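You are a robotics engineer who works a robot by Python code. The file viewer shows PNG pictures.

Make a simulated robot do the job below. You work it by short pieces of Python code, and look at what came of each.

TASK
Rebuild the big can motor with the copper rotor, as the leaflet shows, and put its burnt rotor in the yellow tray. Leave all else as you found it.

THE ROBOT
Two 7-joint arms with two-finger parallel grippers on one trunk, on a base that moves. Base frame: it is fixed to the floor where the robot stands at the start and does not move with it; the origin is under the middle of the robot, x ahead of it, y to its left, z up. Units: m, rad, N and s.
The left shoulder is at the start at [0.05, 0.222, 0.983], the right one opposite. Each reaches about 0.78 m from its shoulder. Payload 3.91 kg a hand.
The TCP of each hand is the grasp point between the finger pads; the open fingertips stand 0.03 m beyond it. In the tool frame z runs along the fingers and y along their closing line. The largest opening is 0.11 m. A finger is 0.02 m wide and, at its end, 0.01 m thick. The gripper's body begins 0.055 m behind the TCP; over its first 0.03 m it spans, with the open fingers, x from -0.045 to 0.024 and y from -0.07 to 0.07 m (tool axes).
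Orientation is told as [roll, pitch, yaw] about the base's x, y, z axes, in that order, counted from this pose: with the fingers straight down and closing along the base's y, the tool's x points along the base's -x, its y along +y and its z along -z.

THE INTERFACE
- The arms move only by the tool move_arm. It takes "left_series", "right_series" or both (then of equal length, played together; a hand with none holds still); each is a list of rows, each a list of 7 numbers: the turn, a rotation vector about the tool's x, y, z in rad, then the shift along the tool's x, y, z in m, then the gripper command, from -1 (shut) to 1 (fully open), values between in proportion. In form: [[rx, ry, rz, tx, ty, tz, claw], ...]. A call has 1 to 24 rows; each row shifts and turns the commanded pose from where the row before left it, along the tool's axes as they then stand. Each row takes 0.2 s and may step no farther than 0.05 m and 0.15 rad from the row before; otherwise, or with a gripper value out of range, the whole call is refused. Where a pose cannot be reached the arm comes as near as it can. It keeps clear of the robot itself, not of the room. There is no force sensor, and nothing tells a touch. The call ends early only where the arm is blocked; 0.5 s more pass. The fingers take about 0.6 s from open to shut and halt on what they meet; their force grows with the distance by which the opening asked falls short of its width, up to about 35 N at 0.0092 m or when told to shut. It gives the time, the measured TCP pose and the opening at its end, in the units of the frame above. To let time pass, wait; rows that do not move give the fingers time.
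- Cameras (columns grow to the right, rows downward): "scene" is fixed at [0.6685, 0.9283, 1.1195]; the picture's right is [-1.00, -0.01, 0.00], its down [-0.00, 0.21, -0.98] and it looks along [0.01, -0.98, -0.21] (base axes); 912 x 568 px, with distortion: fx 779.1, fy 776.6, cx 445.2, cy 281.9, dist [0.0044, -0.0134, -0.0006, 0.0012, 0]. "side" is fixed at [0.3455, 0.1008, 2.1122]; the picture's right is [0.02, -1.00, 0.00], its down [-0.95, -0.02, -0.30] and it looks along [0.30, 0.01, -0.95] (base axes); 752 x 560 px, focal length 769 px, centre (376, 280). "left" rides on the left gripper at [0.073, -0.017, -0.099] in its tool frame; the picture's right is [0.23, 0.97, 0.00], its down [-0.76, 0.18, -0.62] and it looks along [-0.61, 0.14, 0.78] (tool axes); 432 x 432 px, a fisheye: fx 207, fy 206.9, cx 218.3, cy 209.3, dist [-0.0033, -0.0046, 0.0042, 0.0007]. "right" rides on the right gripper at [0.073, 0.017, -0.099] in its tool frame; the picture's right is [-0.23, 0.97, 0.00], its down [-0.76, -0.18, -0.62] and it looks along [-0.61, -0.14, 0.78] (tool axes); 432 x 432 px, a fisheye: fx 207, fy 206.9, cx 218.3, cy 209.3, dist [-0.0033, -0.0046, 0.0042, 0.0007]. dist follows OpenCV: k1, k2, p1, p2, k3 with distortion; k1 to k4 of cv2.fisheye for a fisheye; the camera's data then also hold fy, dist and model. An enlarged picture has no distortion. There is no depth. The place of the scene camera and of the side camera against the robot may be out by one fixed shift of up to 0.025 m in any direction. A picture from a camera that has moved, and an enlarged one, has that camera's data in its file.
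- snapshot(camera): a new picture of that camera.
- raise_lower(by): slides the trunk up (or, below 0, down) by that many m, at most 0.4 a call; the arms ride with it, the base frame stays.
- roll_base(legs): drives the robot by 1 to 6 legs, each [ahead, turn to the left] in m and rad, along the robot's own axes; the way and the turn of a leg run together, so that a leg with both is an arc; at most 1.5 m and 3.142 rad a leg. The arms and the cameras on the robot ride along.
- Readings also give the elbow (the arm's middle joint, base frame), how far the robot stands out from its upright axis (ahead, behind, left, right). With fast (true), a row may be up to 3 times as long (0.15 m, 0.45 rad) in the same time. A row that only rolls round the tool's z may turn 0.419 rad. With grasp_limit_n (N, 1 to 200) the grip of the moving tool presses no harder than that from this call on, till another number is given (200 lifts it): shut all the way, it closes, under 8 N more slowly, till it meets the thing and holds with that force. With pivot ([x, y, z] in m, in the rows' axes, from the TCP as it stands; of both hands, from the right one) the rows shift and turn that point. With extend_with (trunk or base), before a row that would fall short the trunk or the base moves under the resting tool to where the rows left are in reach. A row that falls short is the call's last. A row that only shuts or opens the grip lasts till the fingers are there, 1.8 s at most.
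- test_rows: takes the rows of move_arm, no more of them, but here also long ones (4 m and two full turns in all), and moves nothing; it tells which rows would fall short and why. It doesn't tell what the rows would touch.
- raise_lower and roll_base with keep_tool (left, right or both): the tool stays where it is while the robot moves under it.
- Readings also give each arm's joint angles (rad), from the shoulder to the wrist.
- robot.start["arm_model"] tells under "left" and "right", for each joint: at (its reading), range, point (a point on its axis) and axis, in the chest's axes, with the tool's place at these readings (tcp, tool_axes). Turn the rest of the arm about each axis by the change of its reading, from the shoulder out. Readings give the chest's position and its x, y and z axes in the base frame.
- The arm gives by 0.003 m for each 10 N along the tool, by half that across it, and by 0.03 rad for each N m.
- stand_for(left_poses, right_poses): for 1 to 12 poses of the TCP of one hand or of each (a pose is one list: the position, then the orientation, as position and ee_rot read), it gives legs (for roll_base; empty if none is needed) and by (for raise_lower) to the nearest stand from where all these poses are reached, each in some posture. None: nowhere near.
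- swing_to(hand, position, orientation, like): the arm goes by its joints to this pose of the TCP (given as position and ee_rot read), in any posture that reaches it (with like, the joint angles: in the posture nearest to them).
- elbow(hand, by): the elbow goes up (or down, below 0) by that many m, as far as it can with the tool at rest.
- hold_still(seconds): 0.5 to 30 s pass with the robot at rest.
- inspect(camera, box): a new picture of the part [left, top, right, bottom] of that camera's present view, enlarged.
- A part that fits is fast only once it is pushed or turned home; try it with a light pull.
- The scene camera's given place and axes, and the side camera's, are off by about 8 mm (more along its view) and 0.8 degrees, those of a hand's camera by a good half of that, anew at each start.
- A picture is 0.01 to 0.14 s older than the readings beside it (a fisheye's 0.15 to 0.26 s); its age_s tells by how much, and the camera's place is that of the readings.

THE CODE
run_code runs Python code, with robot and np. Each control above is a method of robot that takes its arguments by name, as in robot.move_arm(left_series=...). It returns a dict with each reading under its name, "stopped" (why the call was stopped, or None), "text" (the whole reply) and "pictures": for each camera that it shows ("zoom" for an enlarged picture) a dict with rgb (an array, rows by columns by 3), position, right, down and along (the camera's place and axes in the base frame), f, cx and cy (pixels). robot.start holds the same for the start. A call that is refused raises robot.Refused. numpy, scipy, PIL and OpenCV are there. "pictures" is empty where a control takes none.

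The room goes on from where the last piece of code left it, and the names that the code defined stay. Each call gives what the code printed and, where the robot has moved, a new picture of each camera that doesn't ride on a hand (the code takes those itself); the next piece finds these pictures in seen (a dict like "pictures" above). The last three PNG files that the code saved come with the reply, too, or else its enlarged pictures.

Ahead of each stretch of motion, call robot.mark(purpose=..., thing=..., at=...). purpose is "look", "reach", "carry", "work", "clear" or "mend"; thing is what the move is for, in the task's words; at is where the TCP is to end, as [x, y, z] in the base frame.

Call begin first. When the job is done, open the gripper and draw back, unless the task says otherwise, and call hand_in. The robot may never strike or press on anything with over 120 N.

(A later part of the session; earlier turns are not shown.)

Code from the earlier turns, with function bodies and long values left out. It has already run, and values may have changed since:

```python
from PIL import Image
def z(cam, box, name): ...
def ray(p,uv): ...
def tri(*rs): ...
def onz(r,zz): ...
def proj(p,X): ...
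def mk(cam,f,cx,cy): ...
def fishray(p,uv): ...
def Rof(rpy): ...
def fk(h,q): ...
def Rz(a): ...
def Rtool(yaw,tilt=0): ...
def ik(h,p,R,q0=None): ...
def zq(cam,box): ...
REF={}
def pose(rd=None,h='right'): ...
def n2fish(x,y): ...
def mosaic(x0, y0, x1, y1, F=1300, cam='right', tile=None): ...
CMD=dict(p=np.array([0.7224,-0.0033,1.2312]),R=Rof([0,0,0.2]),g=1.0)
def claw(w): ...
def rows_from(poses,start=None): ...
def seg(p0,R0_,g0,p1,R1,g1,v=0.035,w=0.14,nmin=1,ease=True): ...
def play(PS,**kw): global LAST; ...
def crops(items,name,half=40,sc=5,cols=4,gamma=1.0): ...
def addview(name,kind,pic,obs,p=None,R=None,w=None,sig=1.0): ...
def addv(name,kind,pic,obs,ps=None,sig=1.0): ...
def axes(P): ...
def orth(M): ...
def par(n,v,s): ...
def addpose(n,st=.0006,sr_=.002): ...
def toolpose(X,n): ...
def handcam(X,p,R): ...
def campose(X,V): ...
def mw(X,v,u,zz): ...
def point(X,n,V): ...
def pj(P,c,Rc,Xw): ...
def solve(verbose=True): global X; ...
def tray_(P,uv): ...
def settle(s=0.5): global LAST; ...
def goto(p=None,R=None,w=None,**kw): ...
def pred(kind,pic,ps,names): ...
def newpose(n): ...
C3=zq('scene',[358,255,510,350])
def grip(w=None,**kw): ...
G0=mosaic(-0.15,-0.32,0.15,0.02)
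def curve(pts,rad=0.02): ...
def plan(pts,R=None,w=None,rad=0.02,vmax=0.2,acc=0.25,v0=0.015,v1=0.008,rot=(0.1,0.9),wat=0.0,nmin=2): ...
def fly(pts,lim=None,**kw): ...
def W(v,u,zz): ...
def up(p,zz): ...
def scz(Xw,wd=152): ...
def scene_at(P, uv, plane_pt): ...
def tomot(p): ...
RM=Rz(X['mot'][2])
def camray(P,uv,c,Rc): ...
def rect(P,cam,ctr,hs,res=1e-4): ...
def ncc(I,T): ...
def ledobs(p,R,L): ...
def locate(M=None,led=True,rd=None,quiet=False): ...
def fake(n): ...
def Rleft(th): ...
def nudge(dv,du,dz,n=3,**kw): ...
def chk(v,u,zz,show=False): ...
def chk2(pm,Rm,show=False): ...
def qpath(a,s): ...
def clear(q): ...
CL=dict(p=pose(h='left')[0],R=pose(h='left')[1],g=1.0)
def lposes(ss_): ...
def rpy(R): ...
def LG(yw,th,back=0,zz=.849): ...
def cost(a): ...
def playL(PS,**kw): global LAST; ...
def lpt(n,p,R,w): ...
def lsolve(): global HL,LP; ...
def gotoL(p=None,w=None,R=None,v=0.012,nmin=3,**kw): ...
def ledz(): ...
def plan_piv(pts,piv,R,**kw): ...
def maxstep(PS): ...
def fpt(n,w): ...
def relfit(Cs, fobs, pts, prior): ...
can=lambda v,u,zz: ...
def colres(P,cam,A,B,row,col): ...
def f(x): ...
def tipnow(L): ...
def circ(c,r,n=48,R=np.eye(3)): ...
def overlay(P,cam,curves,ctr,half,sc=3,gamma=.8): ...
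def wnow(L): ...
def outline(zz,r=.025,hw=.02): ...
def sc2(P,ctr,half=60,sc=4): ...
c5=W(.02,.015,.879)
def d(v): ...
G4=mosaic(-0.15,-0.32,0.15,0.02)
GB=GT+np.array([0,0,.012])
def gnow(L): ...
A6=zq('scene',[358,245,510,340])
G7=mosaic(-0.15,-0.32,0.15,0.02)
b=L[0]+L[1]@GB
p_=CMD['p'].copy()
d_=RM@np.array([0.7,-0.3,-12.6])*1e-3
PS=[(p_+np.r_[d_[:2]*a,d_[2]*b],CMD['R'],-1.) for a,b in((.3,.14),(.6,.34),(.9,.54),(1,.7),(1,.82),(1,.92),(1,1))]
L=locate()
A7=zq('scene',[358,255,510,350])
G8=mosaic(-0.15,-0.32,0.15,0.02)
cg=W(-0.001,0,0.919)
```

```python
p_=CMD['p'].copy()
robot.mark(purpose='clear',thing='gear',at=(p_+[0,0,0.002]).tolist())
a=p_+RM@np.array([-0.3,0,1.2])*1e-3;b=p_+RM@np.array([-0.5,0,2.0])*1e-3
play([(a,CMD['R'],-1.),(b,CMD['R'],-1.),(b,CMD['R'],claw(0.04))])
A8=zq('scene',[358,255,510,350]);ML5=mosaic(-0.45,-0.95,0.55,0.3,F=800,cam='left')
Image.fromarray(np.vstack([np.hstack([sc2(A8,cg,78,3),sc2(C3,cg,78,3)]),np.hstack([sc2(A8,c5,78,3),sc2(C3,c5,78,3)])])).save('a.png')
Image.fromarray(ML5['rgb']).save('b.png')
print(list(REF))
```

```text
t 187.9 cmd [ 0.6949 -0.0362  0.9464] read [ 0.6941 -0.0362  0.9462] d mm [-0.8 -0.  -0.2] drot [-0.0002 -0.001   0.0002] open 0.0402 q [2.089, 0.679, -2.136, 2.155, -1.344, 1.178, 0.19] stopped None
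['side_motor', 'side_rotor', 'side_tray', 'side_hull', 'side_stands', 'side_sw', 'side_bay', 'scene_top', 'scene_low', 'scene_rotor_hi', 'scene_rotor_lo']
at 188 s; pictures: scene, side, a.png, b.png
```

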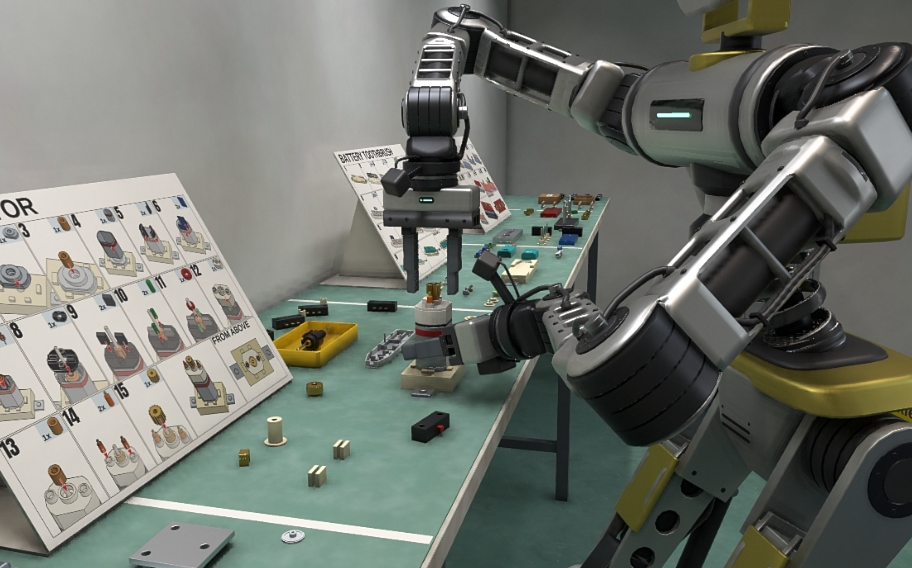

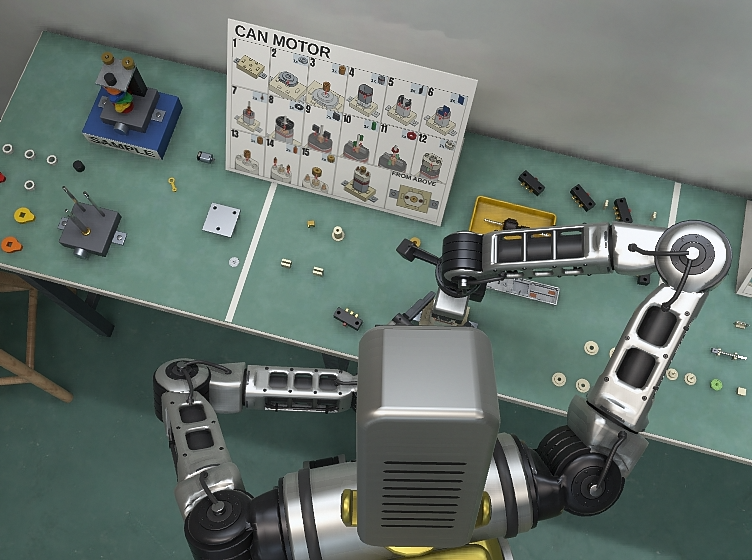

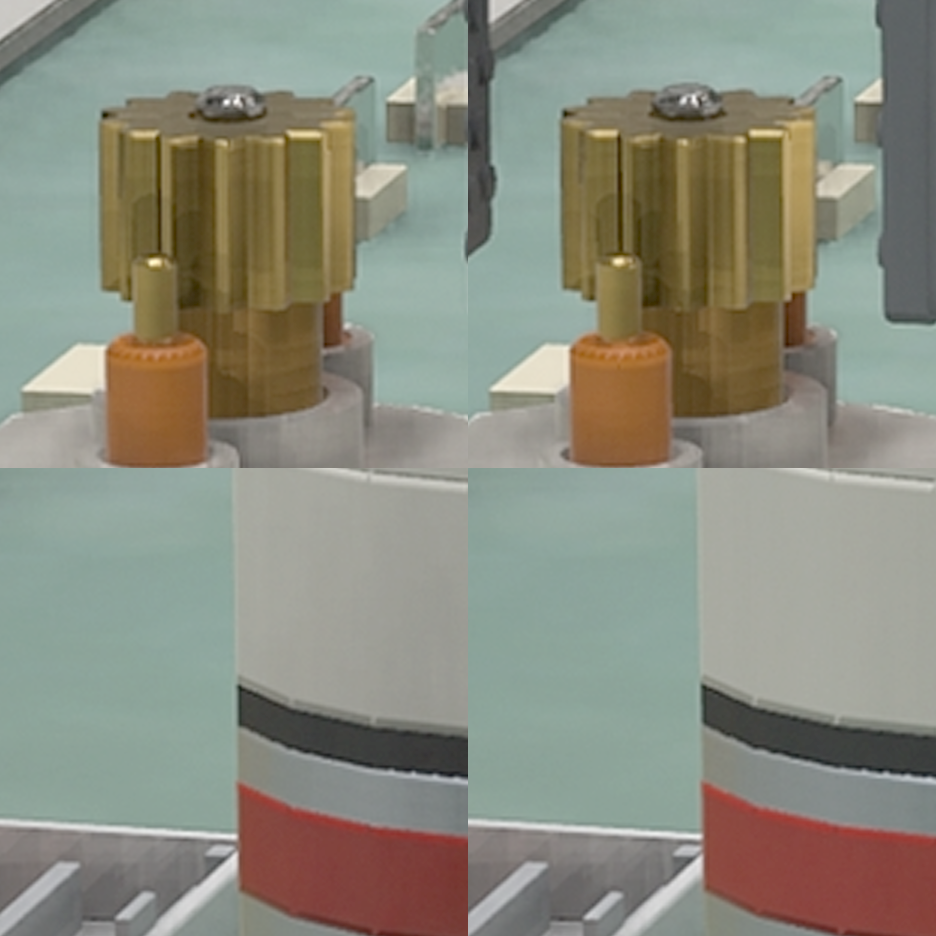

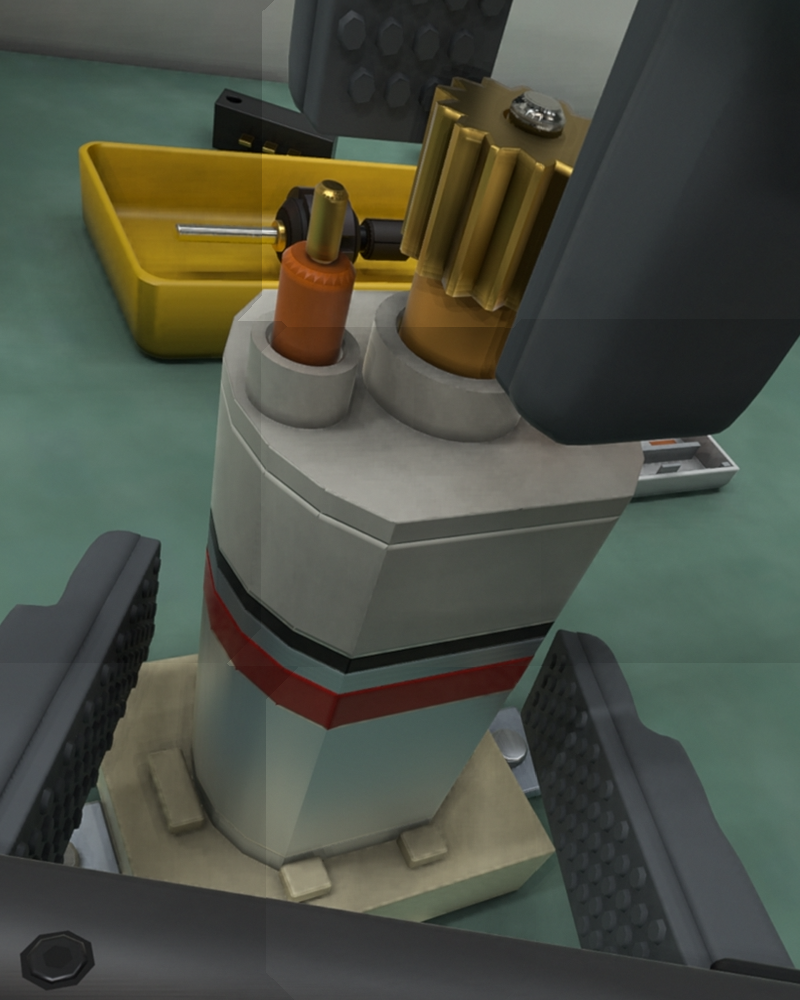

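```python
fr=[.04,.14,.3,.5,.7,.86,.96,1.]
zl=CL['R'][:,2]
PSL=[(CL['p']-zl*0.09*f+np.array([0,0,0.025])*max(0,(f-.5)*2),CL['R'],claw(0.07+0.02*min(1,f*2))) for f in fr]
PSR=[(CMD['p']+np.array([0,0,0.10])*f+RM@np.array([0,-0.03,0])*max(0,(f-.5)*2),CMD['R'],claw(0.04+0.05*min(1,max(0,(f-.3)/.5)))) for f in fr]
r=robot.test_rows(left_series=rows_from(PSL,CL),right_series=rows_from(PSR));print(r['text'])
print(PSL[-1][0],PSR[-1][0])
Image.fromarray(A8['rgb']).save('a.png')
```

```text
every row is in reach
[0.6181 0.0289 0.9073] [ 0.6877 -0.0653  1.0464]
at 188 s; pictures: scene, side, a.png
```

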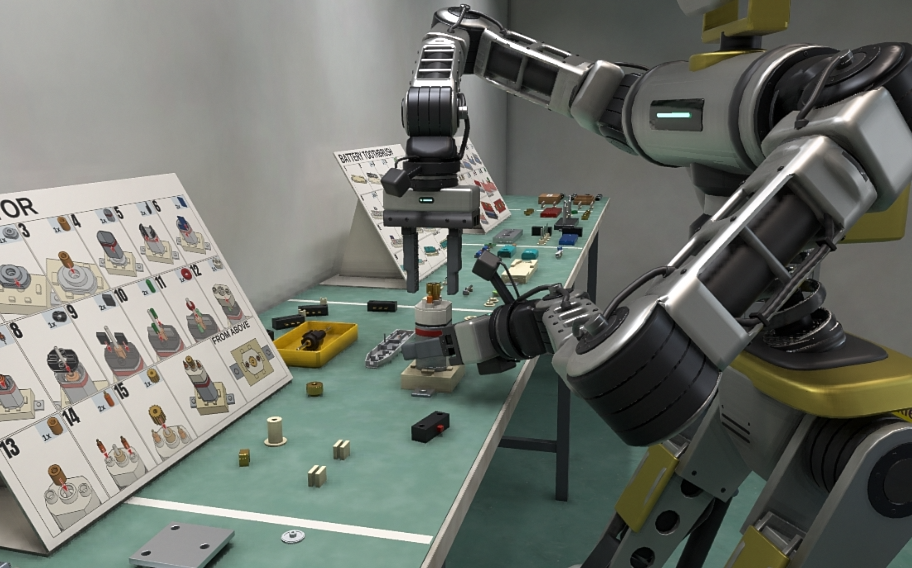

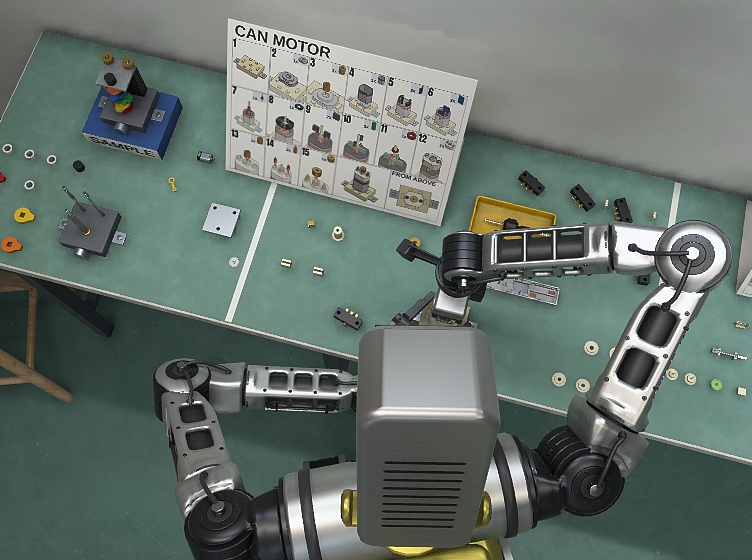

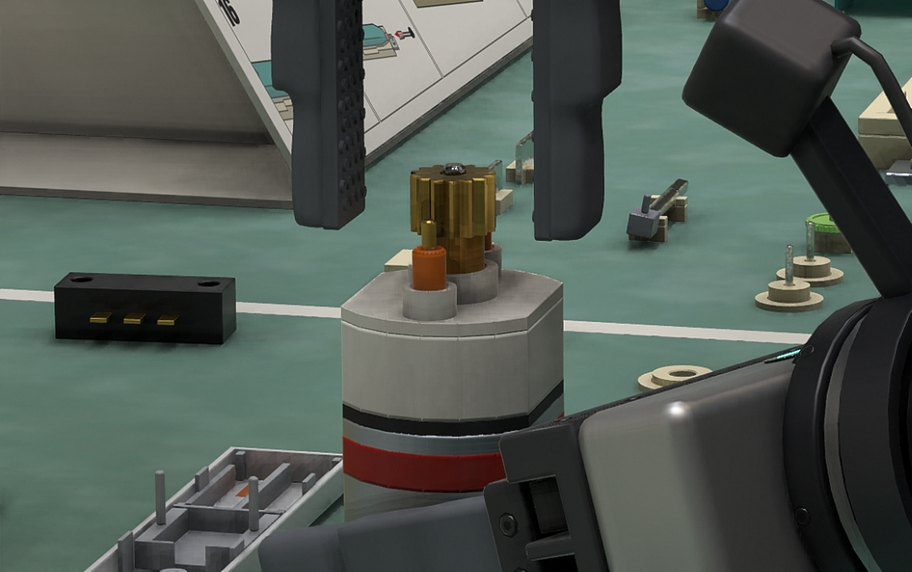

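```python
robot.mark(purpose='clear',thing='rebuilt can motor',at=PSR[-1][0].tolist())
out=robot.move_arm(left_series=rows_from(PSL,CL),right_series=rows_from(PSR),grasp_limit_n=200);LAST=out
CL.update(p=PSL[-1][0].copy(),g=PSL[-1][2]);CMD.update(p=PSR[-1][0].copy(),g=PSR[-1][2])
print(out['stopped'],out['left_position'],out['right_position'],out['left_opening'],out['right_opening'])
def same(P,cam):
    # take the same window as reference picture P
    f0,cx0,cy0=(779.1,445.2,281.9) if cam=='scene' else (769.,376.,280.)
    h,w=P['rgb'].shape[:2];k=f0/P['f']
    return zq(cam,[cx0-P['cx']*k,cy0-P['cy']*k,cx0+(w-P['cx'])*k,cy0+(h-P['cy'])*k])
def pair(k):
    P=REF[k];Q=same(P,k.split('_')[0]);h=min(P['rgb'].shape[0],Q['rgb'].shape[0]);w=min(P['rgb'].shape[1],Q['rgb'].shape[1])
    return np.hstack([P['rgb'][:h,:w],Q['rgb'][:h,:w]])
a=pair('scene_top');b=pair('scene_low');w=min(a.shape[1],b.shape[1])
Image.fromarray(np.vstack([a[:,:w],b[:,:w]])).resize((w*3//4,(a.shape[0]+b.shape[0])*3//4)).save('a.png')
Image.fromarray(np.hstack([robot.start['pictures']['side']['rgb'],robot.snapshot(camera='side')['pictures']['side']['rgb']])).save('b.png')
Image.fromarray(np.vstack([robot.start['pictures']['scene']['rgb'],robot.snapshot(camera='scene')['pictures']['scene']['rgb']])).save('c.png')
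```

```text
None [0.6163, 0.0311, 0.9063] [0.6869, -0.0639, 1.0465] 0.09 0.09
at 190 s; pictures: scene, side, a.png, b.png, c.png
```

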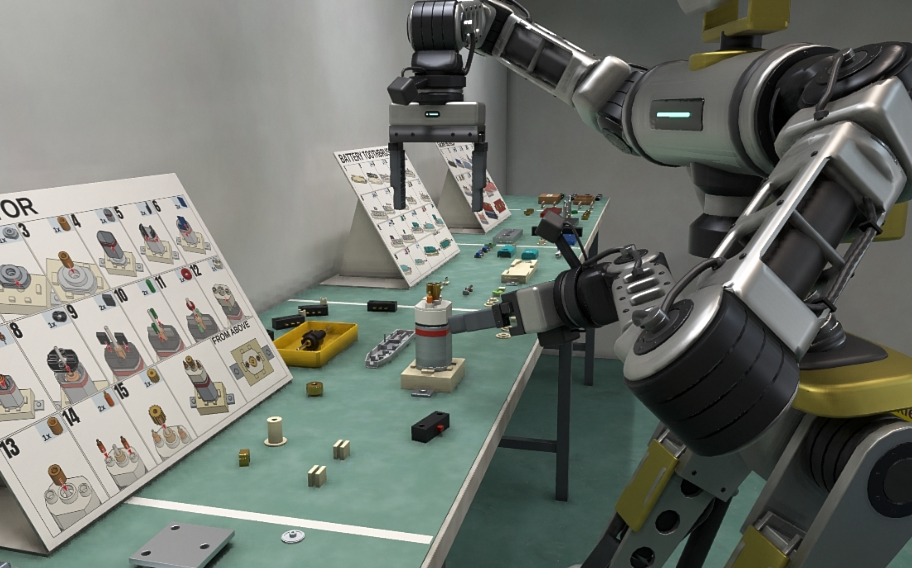

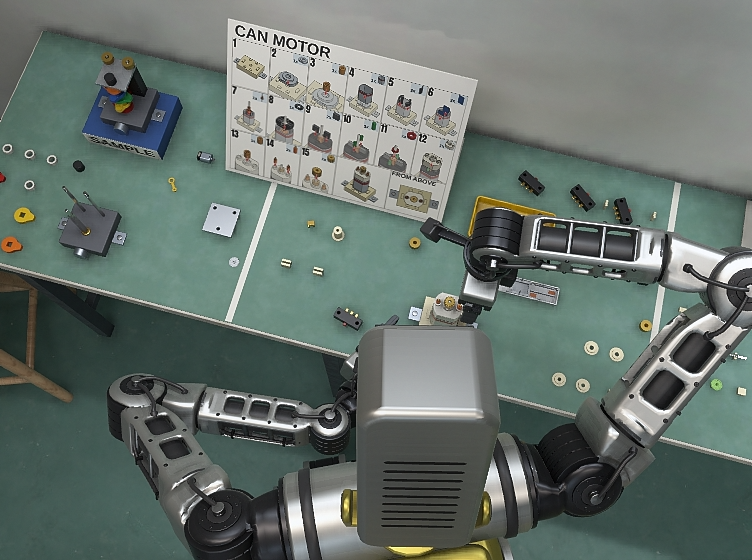

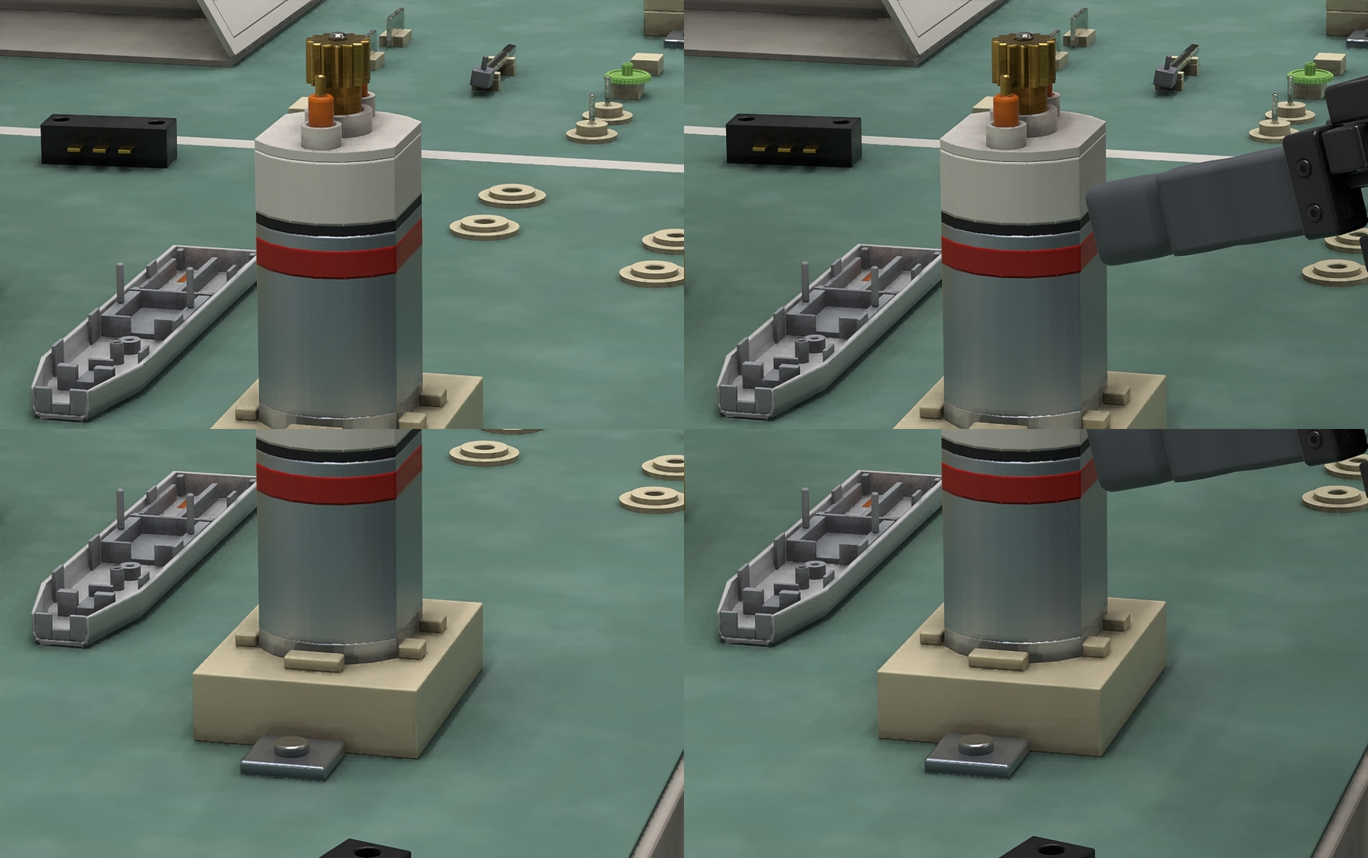

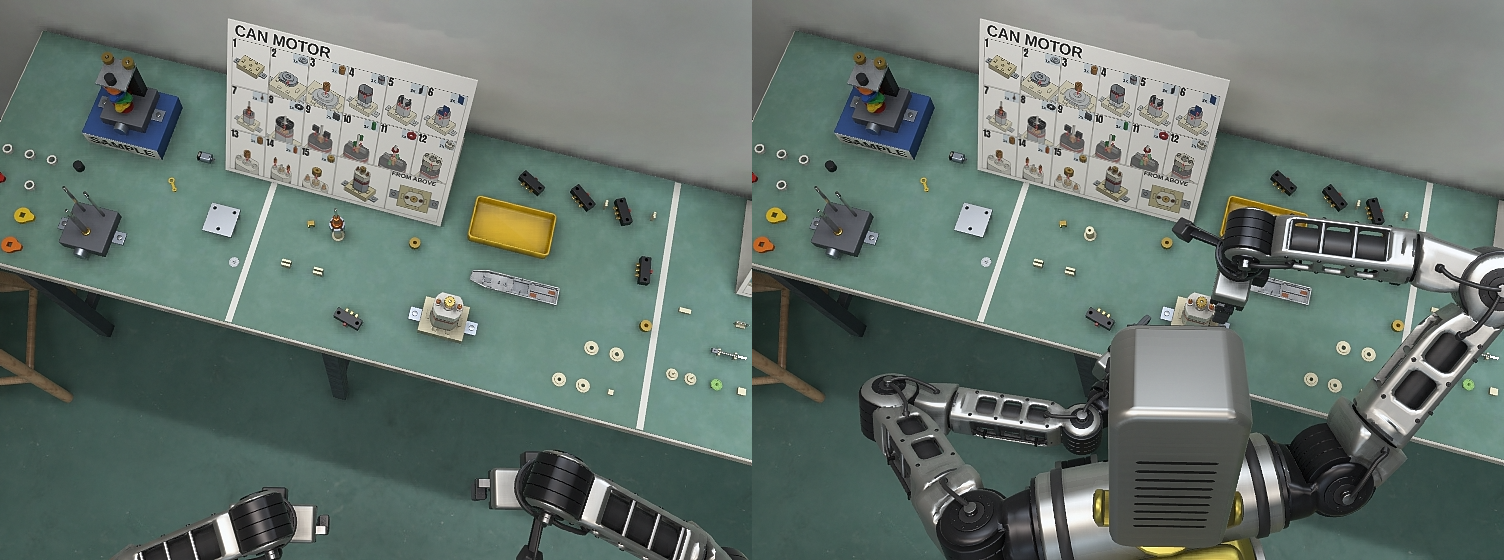

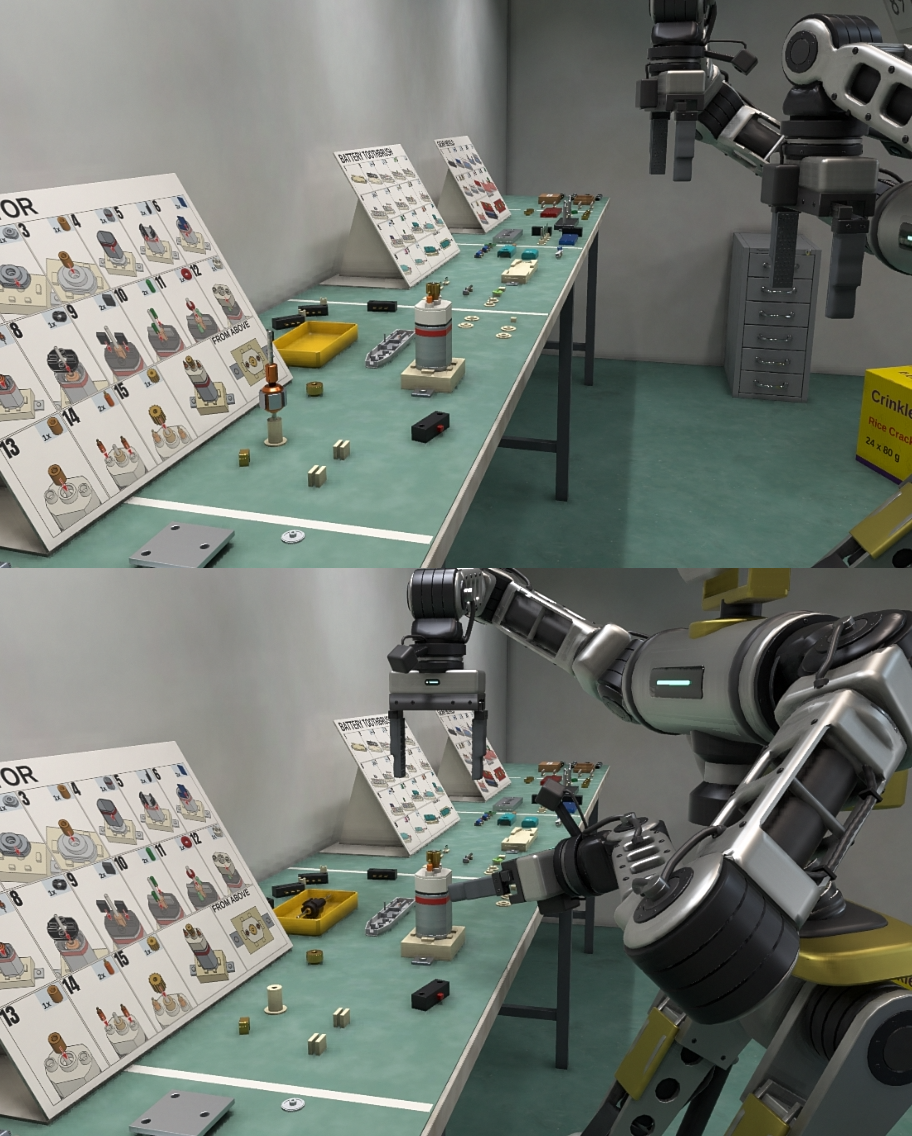

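```python
Z1=zq('scene',[230,300,480,456]);Z2=zq('side',[270,190,490,354]);Z3=scz(W(.204,-.08,.81),110)
Image.fromarray(Z1['rgb']).save('a.png');Image.fromarray(Z2['rgb']).save('b.png');Image.fromarray(Z3['rgb']).save('c.png')
```

```text
at 190 s; pictures: a.png, b.png, c.png
```

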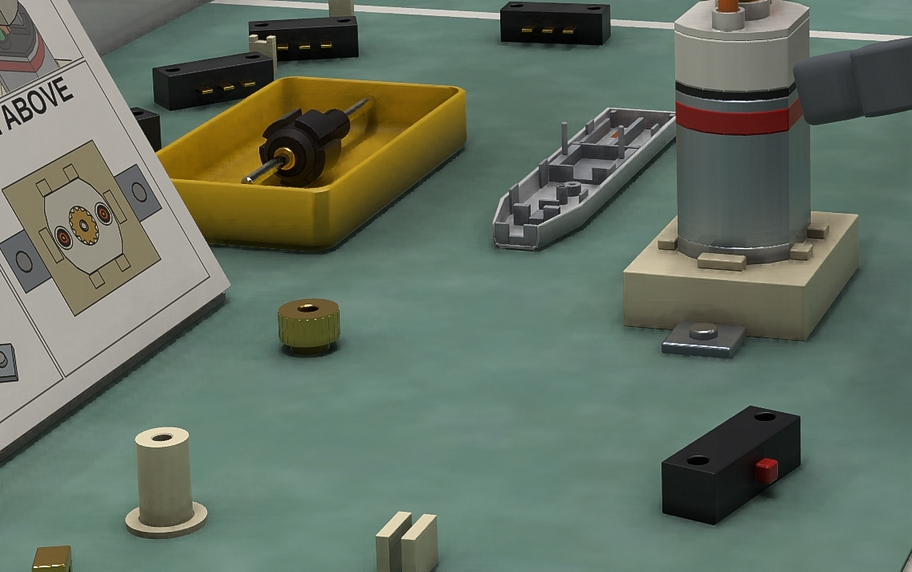

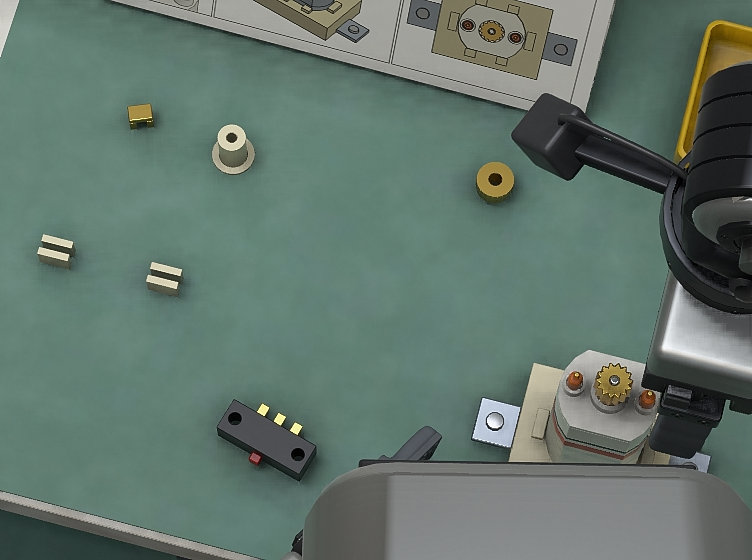

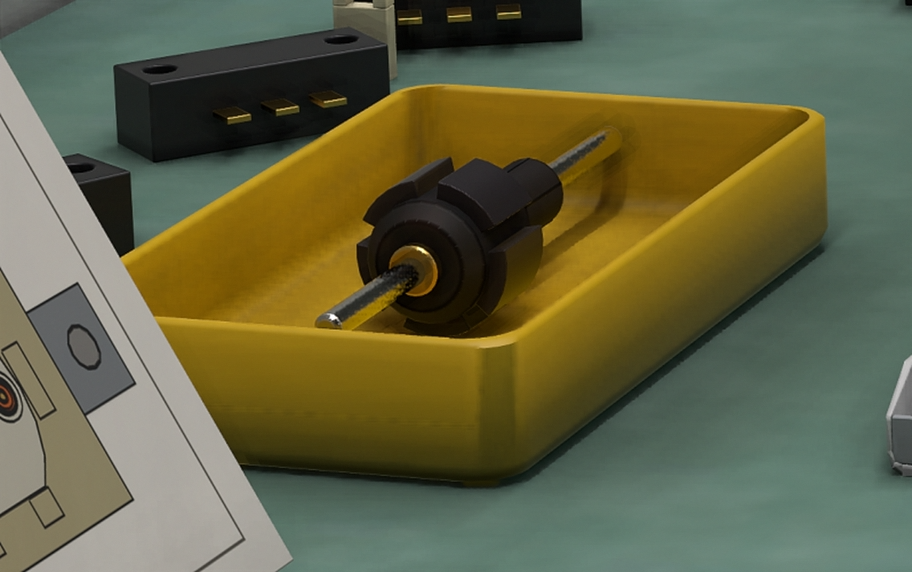

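Request:
hand_in()

```text
Handed in.
```

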